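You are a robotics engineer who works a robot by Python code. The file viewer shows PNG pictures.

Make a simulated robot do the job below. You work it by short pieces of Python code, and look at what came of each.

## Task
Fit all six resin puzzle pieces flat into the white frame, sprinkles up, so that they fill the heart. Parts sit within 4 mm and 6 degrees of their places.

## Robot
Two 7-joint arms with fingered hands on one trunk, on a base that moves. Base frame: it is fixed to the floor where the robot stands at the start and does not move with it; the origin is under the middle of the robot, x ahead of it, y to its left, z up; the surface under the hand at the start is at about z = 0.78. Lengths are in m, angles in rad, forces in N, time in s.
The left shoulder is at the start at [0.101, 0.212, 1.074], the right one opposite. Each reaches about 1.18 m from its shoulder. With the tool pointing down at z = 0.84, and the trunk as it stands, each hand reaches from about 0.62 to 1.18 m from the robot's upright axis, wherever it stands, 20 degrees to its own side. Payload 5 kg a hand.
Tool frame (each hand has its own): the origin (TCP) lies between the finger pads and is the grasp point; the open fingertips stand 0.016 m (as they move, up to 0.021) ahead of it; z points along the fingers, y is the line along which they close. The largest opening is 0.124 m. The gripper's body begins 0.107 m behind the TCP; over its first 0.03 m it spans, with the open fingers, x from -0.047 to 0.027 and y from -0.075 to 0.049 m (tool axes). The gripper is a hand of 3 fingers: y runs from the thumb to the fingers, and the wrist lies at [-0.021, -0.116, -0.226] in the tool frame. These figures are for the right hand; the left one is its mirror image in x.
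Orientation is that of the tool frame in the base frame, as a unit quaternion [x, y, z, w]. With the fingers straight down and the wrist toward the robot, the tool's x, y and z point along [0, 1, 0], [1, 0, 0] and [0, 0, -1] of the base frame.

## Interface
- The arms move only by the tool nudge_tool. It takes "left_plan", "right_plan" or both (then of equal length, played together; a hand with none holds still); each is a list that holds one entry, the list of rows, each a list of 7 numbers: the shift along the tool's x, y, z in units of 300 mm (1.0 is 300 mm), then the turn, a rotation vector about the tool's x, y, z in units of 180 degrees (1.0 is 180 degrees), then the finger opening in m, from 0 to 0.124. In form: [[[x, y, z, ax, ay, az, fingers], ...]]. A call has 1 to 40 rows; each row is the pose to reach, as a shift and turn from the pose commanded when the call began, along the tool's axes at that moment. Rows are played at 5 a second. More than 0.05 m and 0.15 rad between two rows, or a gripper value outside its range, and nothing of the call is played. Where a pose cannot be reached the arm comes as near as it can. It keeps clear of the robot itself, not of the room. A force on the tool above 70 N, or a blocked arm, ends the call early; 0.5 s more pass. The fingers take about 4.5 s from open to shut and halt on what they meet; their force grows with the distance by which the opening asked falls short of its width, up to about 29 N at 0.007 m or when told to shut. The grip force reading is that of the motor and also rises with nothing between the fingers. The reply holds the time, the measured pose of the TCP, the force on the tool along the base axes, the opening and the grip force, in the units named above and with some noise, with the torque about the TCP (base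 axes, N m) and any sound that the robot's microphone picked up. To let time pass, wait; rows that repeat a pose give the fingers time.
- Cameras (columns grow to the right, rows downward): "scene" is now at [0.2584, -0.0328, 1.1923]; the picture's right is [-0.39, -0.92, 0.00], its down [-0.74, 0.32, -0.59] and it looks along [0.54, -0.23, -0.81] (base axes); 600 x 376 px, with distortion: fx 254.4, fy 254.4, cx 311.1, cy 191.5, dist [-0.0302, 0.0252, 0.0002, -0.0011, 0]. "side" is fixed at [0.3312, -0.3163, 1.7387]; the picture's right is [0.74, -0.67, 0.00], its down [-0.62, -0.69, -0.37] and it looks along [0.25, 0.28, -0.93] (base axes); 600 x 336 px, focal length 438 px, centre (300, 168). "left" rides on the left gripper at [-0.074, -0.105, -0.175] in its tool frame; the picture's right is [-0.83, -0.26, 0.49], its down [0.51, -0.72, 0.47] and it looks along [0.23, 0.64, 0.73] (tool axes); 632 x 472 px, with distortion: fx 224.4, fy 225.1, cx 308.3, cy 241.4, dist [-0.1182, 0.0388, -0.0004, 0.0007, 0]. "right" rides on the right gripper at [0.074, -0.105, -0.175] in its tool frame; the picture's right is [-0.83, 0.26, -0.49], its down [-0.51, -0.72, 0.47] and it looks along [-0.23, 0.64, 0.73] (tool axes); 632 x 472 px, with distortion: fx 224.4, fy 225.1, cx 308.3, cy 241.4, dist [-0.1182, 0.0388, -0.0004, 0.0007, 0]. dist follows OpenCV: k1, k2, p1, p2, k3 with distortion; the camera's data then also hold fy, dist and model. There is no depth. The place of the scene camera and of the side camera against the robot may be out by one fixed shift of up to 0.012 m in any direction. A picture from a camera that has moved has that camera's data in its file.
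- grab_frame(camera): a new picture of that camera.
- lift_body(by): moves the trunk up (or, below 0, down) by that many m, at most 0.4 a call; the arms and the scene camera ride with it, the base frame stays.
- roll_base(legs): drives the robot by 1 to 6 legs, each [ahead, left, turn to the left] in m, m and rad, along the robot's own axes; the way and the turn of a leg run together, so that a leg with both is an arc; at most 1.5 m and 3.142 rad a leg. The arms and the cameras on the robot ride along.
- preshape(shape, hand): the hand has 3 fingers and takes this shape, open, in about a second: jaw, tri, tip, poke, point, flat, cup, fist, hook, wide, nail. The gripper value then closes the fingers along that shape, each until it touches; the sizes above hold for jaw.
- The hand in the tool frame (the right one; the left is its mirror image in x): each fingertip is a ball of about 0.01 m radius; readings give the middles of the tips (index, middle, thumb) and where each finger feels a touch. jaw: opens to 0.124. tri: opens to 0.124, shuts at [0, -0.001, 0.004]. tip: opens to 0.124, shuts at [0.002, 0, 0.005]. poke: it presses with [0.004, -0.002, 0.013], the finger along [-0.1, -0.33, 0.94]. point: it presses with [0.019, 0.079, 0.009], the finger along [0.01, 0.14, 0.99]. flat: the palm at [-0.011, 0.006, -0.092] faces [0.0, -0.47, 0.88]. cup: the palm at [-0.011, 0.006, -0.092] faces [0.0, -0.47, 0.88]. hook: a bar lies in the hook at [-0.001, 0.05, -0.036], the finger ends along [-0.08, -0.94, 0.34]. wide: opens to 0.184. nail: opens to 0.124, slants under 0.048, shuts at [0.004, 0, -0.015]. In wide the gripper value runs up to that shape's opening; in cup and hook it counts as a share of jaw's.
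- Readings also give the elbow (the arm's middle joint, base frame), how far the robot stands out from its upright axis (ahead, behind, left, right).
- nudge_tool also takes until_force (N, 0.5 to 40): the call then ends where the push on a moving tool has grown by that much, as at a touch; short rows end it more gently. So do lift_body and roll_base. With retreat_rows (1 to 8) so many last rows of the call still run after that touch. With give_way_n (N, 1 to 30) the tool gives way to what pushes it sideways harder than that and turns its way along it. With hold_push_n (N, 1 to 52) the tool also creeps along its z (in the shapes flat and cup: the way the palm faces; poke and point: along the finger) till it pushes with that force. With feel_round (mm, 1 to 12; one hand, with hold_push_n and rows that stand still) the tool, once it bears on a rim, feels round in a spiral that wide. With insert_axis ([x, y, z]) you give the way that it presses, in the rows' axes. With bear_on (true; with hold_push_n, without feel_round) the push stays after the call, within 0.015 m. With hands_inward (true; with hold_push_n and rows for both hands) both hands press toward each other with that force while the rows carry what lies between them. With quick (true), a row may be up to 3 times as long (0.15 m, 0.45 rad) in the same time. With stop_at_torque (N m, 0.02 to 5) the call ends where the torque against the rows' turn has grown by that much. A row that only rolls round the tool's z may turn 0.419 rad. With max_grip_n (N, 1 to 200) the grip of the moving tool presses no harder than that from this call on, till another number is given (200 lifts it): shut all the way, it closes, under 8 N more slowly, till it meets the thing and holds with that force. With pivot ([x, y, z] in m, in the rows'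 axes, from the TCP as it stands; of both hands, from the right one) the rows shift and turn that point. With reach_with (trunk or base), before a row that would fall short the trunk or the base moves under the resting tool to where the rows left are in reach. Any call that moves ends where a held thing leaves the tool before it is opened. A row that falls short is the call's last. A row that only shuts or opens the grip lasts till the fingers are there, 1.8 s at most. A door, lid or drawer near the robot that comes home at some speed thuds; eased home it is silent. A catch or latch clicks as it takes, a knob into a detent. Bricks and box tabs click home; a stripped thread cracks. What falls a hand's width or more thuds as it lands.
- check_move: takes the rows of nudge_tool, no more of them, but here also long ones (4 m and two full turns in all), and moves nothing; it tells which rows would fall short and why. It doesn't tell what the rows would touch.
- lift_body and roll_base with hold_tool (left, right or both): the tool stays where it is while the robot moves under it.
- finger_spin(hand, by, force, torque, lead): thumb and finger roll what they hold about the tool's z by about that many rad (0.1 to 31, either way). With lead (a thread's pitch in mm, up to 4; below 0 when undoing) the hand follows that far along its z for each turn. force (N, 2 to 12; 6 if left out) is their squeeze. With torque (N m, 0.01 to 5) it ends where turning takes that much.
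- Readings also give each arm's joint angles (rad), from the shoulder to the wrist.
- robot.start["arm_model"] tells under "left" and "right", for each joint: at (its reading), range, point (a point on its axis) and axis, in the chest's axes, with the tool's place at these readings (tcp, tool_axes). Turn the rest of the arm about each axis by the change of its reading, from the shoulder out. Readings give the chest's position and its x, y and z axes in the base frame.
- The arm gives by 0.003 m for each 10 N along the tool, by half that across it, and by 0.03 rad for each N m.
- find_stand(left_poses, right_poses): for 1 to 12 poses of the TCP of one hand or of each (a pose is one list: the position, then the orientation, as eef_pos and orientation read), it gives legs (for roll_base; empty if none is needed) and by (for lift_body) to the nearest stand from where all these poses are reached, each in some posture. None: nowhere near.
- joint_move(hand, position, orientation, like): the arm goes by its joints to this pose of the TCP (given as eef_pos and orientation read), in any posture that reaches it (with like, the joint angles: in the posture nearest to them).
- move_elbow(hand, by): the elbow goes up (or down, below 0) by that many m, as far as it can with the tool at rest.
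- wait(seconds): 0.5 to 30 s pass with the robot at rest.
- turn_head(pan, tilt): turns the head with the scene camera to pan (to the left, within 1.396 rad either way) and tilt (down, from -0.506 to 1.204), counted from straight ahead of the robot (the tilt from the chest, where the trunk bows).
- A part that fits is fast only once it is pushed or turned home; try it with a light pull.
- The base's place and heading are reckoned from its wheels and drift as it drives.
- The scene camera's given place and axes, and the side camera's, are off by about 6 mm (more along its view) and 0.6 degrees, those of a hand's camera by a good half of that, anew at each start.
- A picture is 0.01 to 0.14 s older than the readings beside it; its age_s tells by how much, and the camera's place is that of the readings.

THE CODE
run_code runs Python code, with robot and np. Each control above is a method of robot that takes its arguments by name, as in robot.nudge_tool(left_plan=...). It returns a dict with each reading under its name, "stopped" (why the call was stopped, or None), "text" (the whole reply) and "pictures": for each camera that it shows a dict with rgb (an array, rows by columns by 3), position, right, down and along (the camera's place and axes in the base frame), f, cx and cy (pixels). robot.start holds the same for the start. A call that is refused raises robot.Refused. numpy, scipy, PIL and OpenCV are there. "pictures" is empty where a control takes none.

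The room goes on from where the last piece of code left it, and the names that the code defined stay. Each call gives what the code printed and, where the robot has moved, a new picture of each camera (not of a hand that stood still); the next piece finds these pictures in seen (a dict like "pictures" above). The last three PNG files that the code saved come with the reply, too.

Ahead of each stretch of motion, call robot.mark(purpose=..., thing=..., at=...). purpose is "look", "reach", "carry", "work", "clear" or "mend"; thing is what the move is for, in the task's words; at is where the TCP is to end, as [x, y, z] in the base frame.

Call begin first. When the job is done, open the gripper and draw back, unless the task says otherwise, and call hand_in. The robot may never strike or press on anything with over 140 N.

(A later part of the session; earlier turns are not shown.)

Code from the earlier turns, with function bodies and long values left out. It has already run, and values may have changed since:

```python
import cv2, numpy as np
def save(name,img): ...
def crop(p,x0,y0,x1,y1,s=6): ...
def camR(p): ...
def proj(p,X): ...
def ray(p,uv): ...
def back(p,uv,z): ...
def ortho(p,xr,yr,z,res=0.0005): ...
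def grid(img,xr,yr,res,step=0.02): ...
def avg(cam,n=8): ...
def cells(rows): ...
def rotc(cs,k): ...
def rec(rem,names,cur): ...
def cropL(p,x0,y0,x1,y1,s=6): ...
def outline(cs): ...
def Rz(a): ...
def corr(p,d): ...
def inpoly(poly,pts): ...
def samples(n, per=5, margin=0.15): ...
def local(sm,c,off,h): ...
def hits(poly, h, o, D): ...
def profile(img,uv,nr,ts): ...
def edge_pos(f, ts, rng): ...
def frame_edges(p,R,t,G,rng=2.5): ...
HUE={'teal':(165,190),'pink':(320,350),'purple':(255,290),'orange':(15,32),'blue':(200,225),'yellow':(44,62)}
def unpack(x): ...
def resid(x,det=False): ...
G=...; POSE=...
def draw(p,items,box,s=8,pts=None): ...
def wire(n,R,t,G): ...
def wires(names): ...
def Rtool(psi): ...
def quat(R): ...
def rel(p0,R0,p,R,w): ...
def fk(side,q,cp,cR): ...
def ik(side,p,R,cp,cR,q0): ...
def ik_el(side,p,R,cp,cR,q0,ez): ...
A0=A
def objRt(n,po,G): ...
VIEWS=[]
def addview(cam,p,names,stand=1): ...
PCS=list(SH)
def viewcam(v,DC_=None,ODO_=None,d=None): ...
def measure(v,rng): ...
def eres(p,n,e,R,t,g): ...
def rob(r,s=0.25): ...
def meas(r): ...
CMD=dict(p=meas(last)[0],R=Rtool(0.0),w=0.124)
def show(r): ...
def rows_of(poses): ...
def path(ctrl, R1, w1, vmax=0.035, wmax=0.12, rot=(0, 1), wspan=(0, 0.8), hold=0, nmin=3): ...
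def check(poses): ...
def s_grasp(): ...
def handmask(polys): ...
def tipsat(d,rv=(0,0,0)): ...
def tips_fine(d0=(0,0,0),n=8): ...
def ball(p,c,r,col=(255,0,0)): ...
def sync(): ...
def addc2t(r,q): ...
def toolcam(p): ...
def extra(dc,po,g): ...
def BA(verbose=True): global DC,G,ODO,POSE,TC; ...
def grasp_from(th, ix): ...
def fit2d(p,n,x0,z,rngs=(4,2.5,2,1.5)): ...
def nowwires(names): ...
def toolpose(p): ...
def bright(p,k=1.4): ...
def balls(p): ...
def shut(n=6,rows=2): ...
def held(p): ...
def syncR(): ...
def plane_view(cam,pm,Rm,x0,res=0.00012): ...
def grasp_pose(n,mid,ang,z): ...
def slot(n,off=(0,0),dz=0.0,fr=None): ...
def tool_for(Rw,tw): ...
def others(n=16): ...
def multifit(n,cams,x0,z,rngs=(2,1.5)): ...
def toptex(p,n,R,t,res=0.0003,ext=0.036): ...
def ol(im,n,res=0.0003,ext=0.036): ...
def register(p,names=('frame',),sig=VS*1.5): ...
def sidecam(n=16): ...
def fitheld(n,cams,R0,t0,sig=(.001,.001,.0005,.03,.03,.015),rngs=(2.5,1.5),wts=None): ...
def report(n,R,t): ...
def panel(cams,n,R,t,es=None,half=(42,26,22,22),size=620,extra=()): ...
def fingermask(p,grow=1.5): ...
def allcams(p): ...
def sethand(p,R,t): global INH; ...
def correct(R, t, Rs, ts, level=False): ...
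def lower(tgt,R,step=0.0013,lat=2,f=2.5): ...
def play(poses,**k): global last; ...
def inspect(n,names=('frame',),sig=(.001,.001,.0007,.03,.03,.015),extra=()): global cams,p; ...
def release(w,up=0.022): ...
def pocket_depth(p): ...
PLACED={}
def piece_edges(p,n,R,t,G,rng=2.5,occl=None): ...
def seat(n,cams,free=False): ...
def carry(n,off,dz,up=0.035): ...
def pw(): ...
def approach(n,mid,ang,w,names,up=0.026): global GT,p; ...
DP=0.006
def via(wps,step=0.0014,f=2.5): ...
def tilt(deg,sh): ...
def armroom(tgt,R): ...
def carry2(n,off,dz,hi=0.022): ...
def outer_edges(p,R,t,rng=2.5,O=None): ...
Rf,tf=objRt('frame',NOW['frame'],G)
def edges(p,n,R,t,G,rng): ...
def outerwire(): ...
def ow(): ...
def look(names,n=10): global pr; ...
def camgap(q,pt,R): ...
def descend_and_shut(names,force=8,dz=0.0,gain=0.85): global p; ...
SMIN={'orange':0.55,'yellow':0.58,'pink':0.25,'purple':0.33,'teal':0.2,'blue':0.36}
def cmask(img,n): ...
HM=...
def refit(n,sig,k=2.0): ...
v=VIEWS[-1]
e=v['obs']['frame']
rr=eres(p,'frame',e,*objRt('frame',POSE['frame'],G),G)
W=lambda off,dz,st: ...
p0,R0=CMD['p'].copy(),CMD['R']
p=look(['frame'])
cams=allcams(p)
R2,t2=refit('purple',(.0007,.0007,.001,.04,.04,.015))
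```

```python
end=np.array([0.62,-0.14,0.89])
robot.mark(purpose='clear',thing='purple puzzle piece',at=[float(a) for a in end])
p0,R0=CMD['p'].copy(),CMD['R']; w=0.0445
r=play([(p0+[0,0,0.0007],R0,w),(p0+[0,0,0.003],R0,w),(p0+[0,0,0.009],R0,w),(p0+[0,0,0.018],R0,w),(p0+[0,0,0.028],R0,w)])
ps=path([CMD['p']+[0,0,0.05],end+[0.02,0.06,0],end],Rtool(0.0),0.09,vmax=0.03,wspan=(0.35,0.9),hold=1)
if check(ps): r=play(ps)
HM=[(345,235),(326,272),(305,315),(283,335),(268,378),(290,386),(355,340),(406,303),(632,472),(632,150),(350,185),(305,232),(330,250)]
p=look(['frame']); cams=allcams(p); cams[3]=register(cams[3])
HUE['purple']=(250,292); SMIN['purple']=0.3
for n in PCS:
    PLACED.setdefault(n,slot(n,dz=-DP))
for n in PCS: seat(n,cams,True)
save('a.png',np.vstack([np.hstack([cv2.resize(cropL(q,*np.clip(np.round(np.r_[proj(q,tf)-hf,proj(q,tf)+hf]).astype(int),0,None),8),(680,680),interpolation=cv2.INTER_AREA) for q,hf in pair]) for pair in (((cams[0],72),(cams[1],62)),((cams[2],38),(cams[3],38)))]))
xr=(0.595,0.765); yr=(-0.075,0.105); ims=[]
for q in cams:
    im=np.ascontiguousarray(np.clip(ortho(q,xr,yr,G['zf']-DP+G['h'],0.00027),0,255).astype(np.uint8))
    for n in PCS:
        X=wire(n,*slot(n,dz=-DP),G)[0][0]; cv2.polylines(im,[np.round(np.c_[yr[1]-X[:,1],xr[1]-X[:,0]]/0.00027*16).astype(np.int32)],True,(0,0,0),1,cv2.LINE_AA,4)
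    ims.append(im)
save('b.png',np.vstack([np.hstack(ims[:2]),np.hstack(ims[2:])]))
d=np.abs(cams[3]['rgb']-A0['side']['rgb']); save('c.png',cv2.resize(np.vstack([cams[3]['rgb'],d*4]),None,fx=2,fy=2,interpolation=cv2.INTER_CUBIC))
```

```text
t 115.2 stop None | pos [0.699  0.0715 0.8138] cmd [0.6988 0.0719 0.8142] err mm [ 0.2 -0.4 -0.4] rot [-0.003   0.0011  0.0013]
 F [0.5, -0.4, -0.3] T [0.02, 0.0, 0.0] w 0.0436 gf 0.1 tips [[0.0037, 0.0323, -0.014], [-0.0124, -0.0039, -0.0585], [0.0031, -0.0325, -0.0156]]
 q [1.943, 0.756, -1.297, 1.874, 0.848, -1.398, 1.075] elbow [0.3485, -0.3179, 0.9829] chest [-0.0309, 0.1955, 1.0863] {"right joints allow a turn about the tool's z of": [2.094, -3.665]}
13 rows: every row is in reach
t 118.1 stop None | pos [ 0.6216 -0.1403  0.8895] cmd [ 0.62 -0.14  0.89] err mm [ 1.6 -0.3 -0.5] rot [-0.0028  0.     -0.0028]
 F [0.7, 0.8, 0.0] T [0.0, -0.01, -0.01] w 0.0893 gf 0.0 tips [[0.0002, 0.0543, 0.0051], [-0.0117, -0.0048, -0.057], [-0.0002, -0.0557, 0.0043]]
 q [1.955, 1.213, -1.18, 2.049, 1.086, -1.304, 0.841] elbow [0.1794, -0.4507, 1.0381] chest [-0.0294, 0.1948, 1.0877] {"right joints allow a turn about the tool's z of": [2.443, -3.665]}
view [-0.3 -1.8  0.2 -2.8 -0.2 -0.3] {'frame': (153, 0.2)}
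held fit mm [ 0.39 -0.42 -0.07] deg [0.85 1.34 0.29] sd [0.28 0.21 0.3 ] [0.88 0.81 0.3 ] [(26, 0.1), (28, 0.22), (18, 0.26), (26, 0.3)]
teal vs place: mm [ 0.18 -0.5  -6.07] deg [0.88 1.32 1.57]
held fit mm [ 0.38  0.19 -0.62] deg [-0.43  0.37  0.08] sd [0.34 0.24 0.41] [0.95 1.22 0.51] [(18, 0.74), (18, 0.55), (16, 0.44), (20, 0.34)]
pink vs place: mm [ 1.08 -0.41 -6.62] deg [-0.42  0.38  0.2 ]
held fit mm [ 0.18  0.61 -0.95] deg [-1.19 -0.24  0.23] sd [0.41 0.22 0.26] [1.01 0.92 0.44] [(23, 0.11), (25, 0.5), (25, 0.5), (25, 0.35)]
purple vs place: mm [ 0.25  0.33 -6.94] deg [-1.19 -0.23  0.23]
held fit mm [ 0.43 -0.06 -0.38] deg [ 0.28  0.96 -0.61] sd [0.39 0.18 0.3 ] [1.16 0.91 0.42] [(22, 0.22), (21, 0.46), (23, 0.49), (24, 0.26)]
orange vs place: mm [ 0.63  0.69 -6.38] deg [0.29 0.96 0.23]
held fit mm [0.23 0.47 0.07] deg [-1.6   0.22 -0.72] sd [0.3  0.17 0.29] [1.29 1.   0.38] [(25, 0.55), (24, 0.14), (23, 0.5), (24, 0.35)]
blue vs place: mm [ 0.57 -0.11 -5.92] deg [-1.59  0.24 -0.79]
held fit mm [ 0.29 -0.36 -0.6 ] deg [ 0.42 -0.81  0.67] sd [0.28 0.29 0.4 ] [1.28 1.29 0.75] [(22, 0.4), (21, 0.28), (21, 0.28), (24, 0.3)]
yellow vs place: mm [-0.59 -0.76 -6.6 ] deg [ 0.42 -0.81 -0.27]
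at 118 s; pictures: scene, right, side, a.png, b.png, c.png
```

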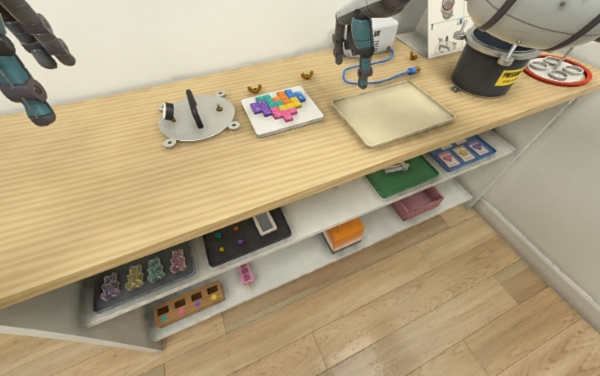

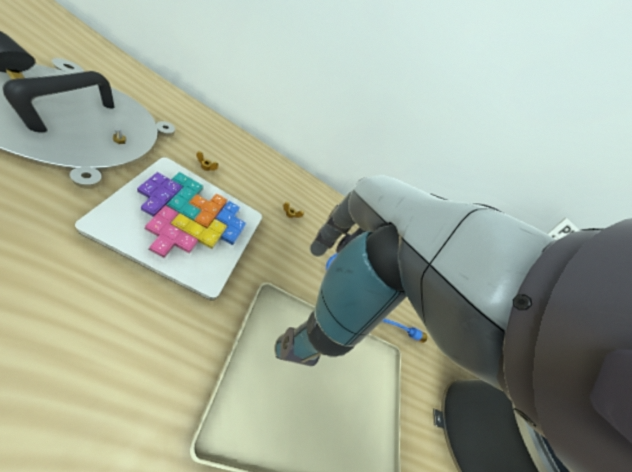

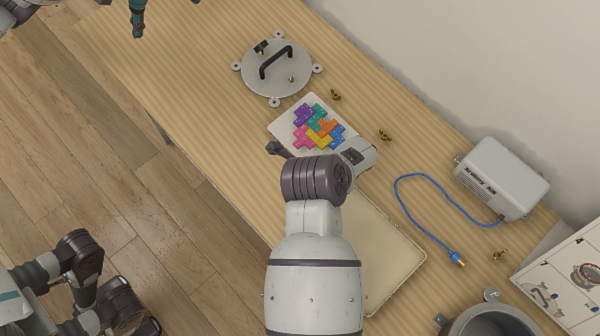

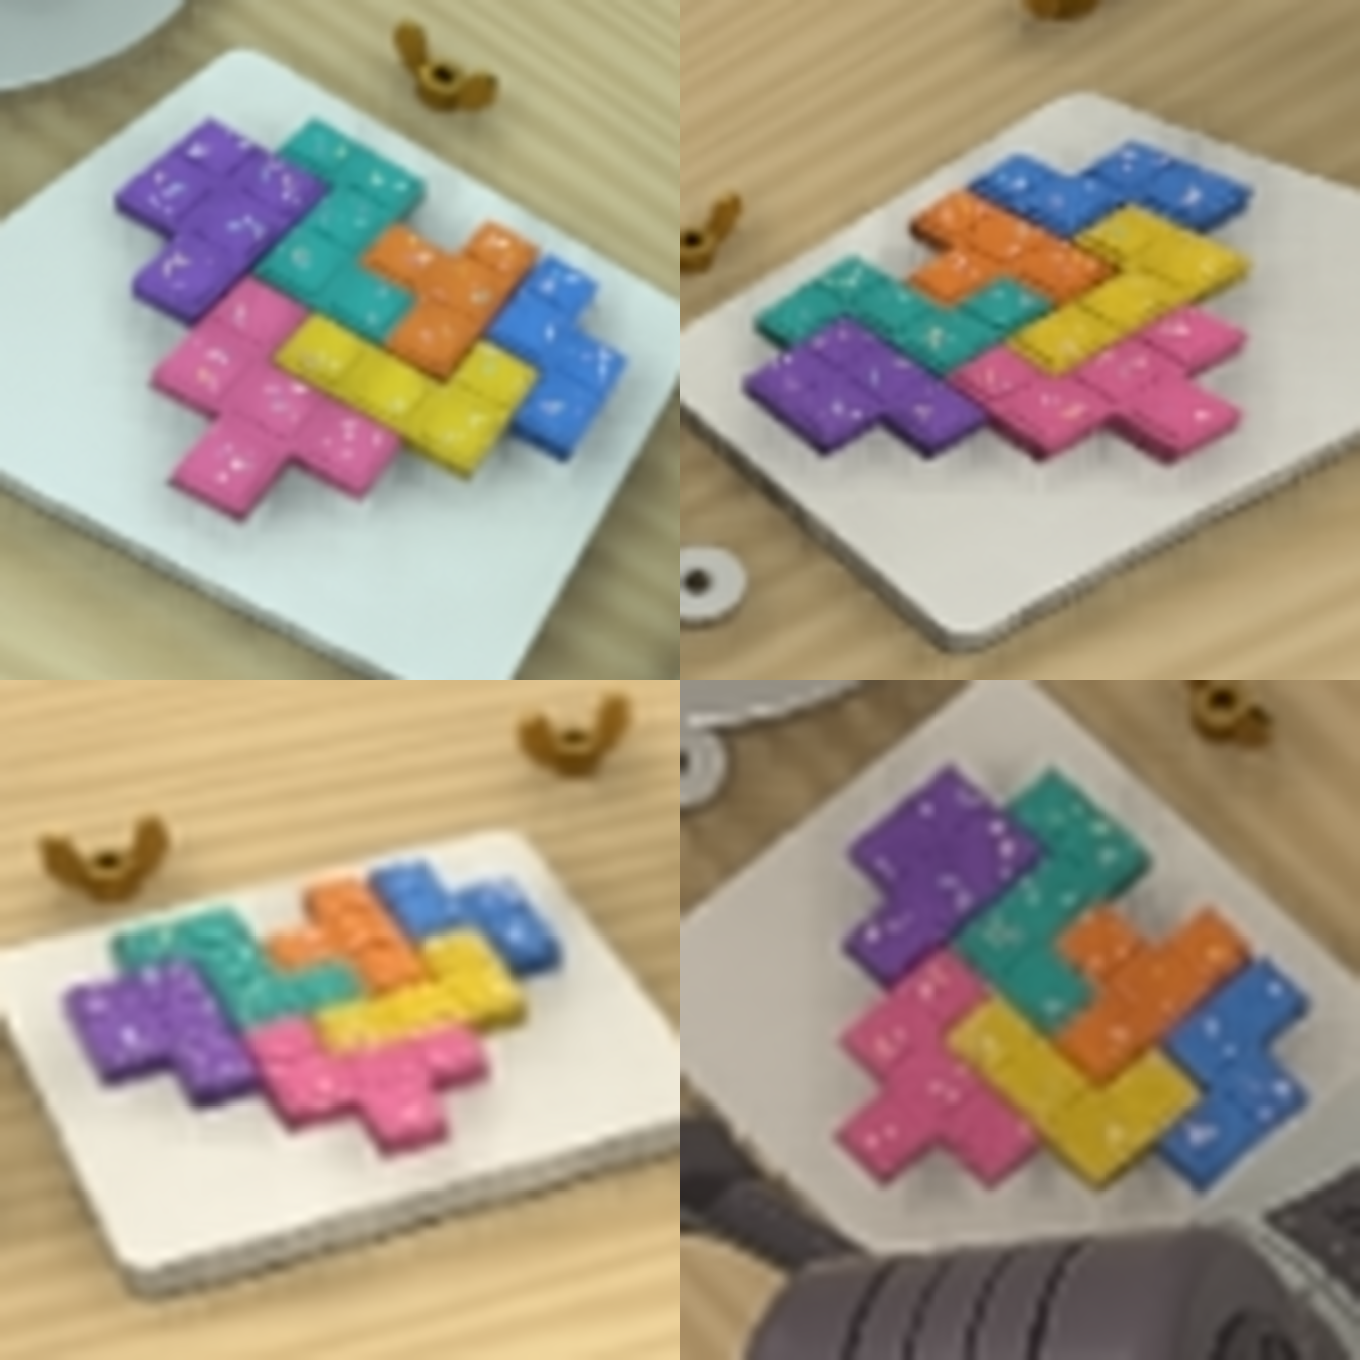

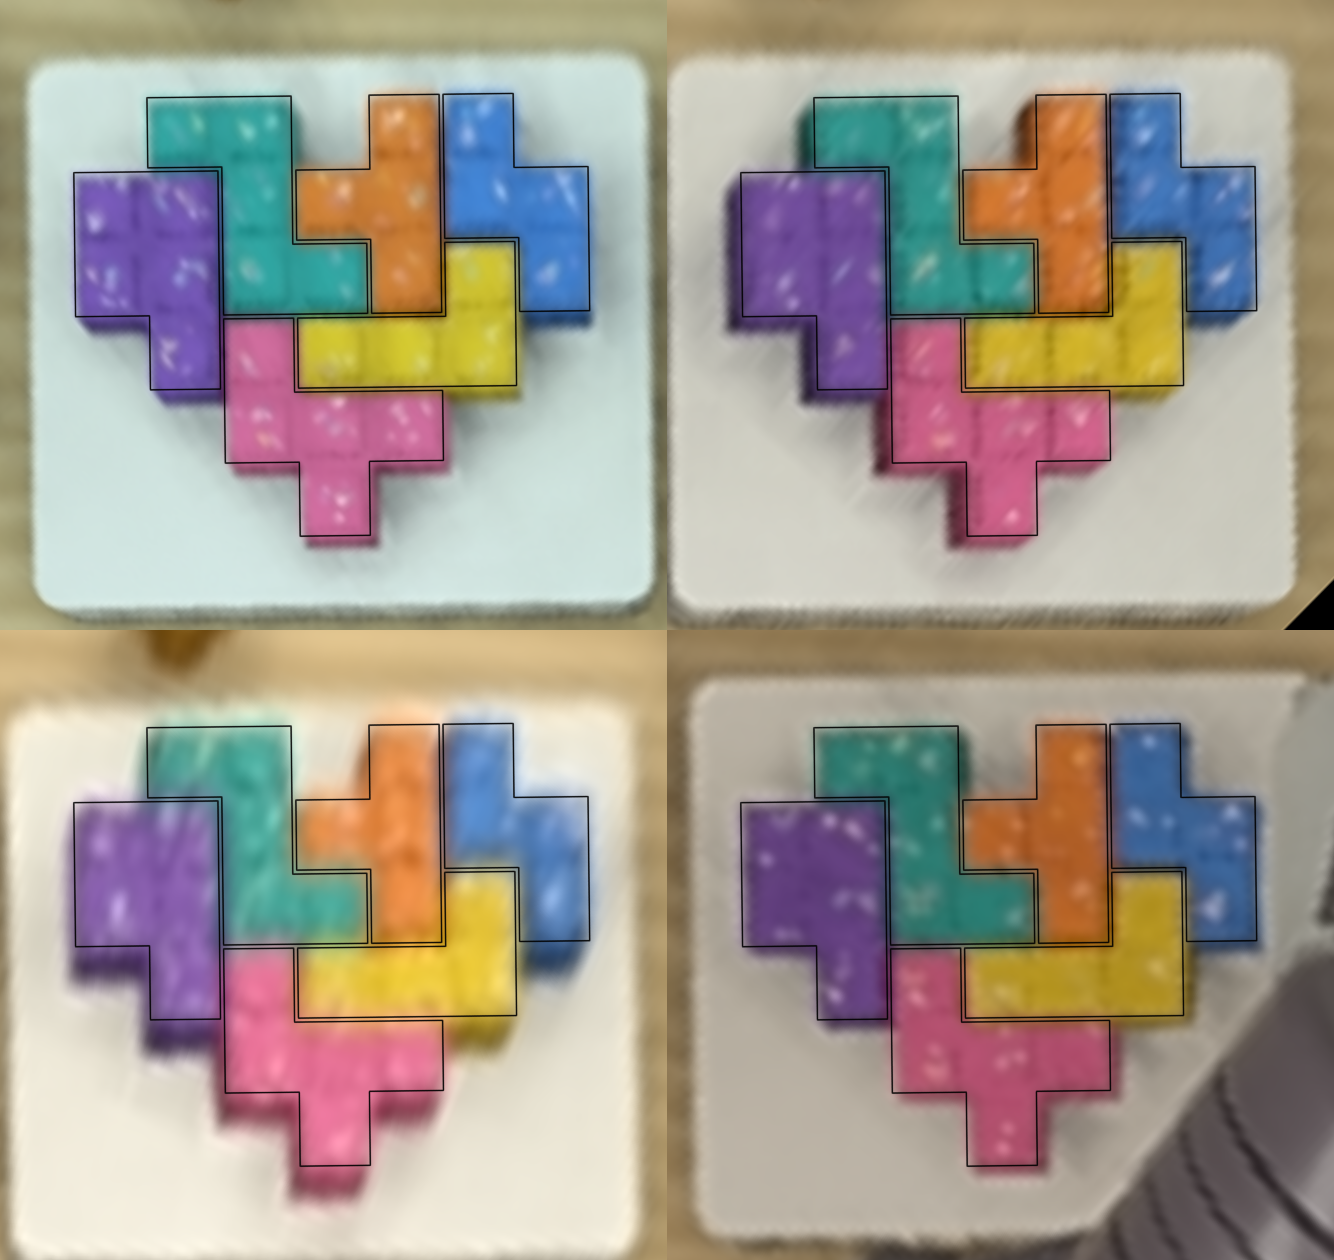

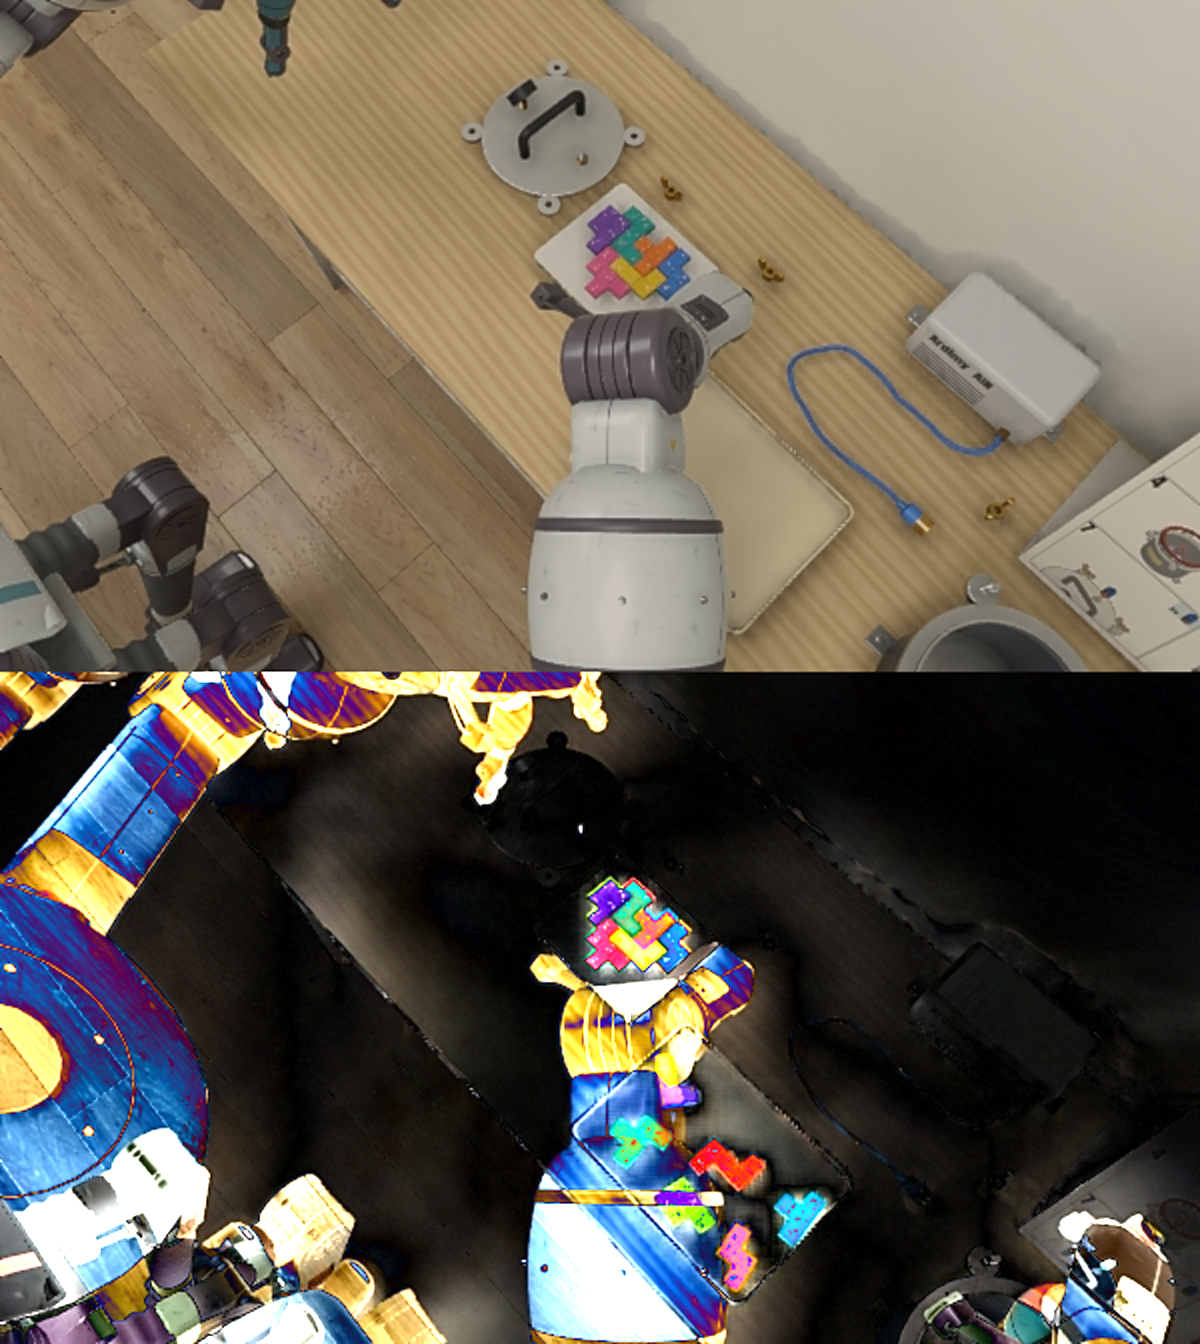

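Request:
hand_in()

```text
Handed in.
```

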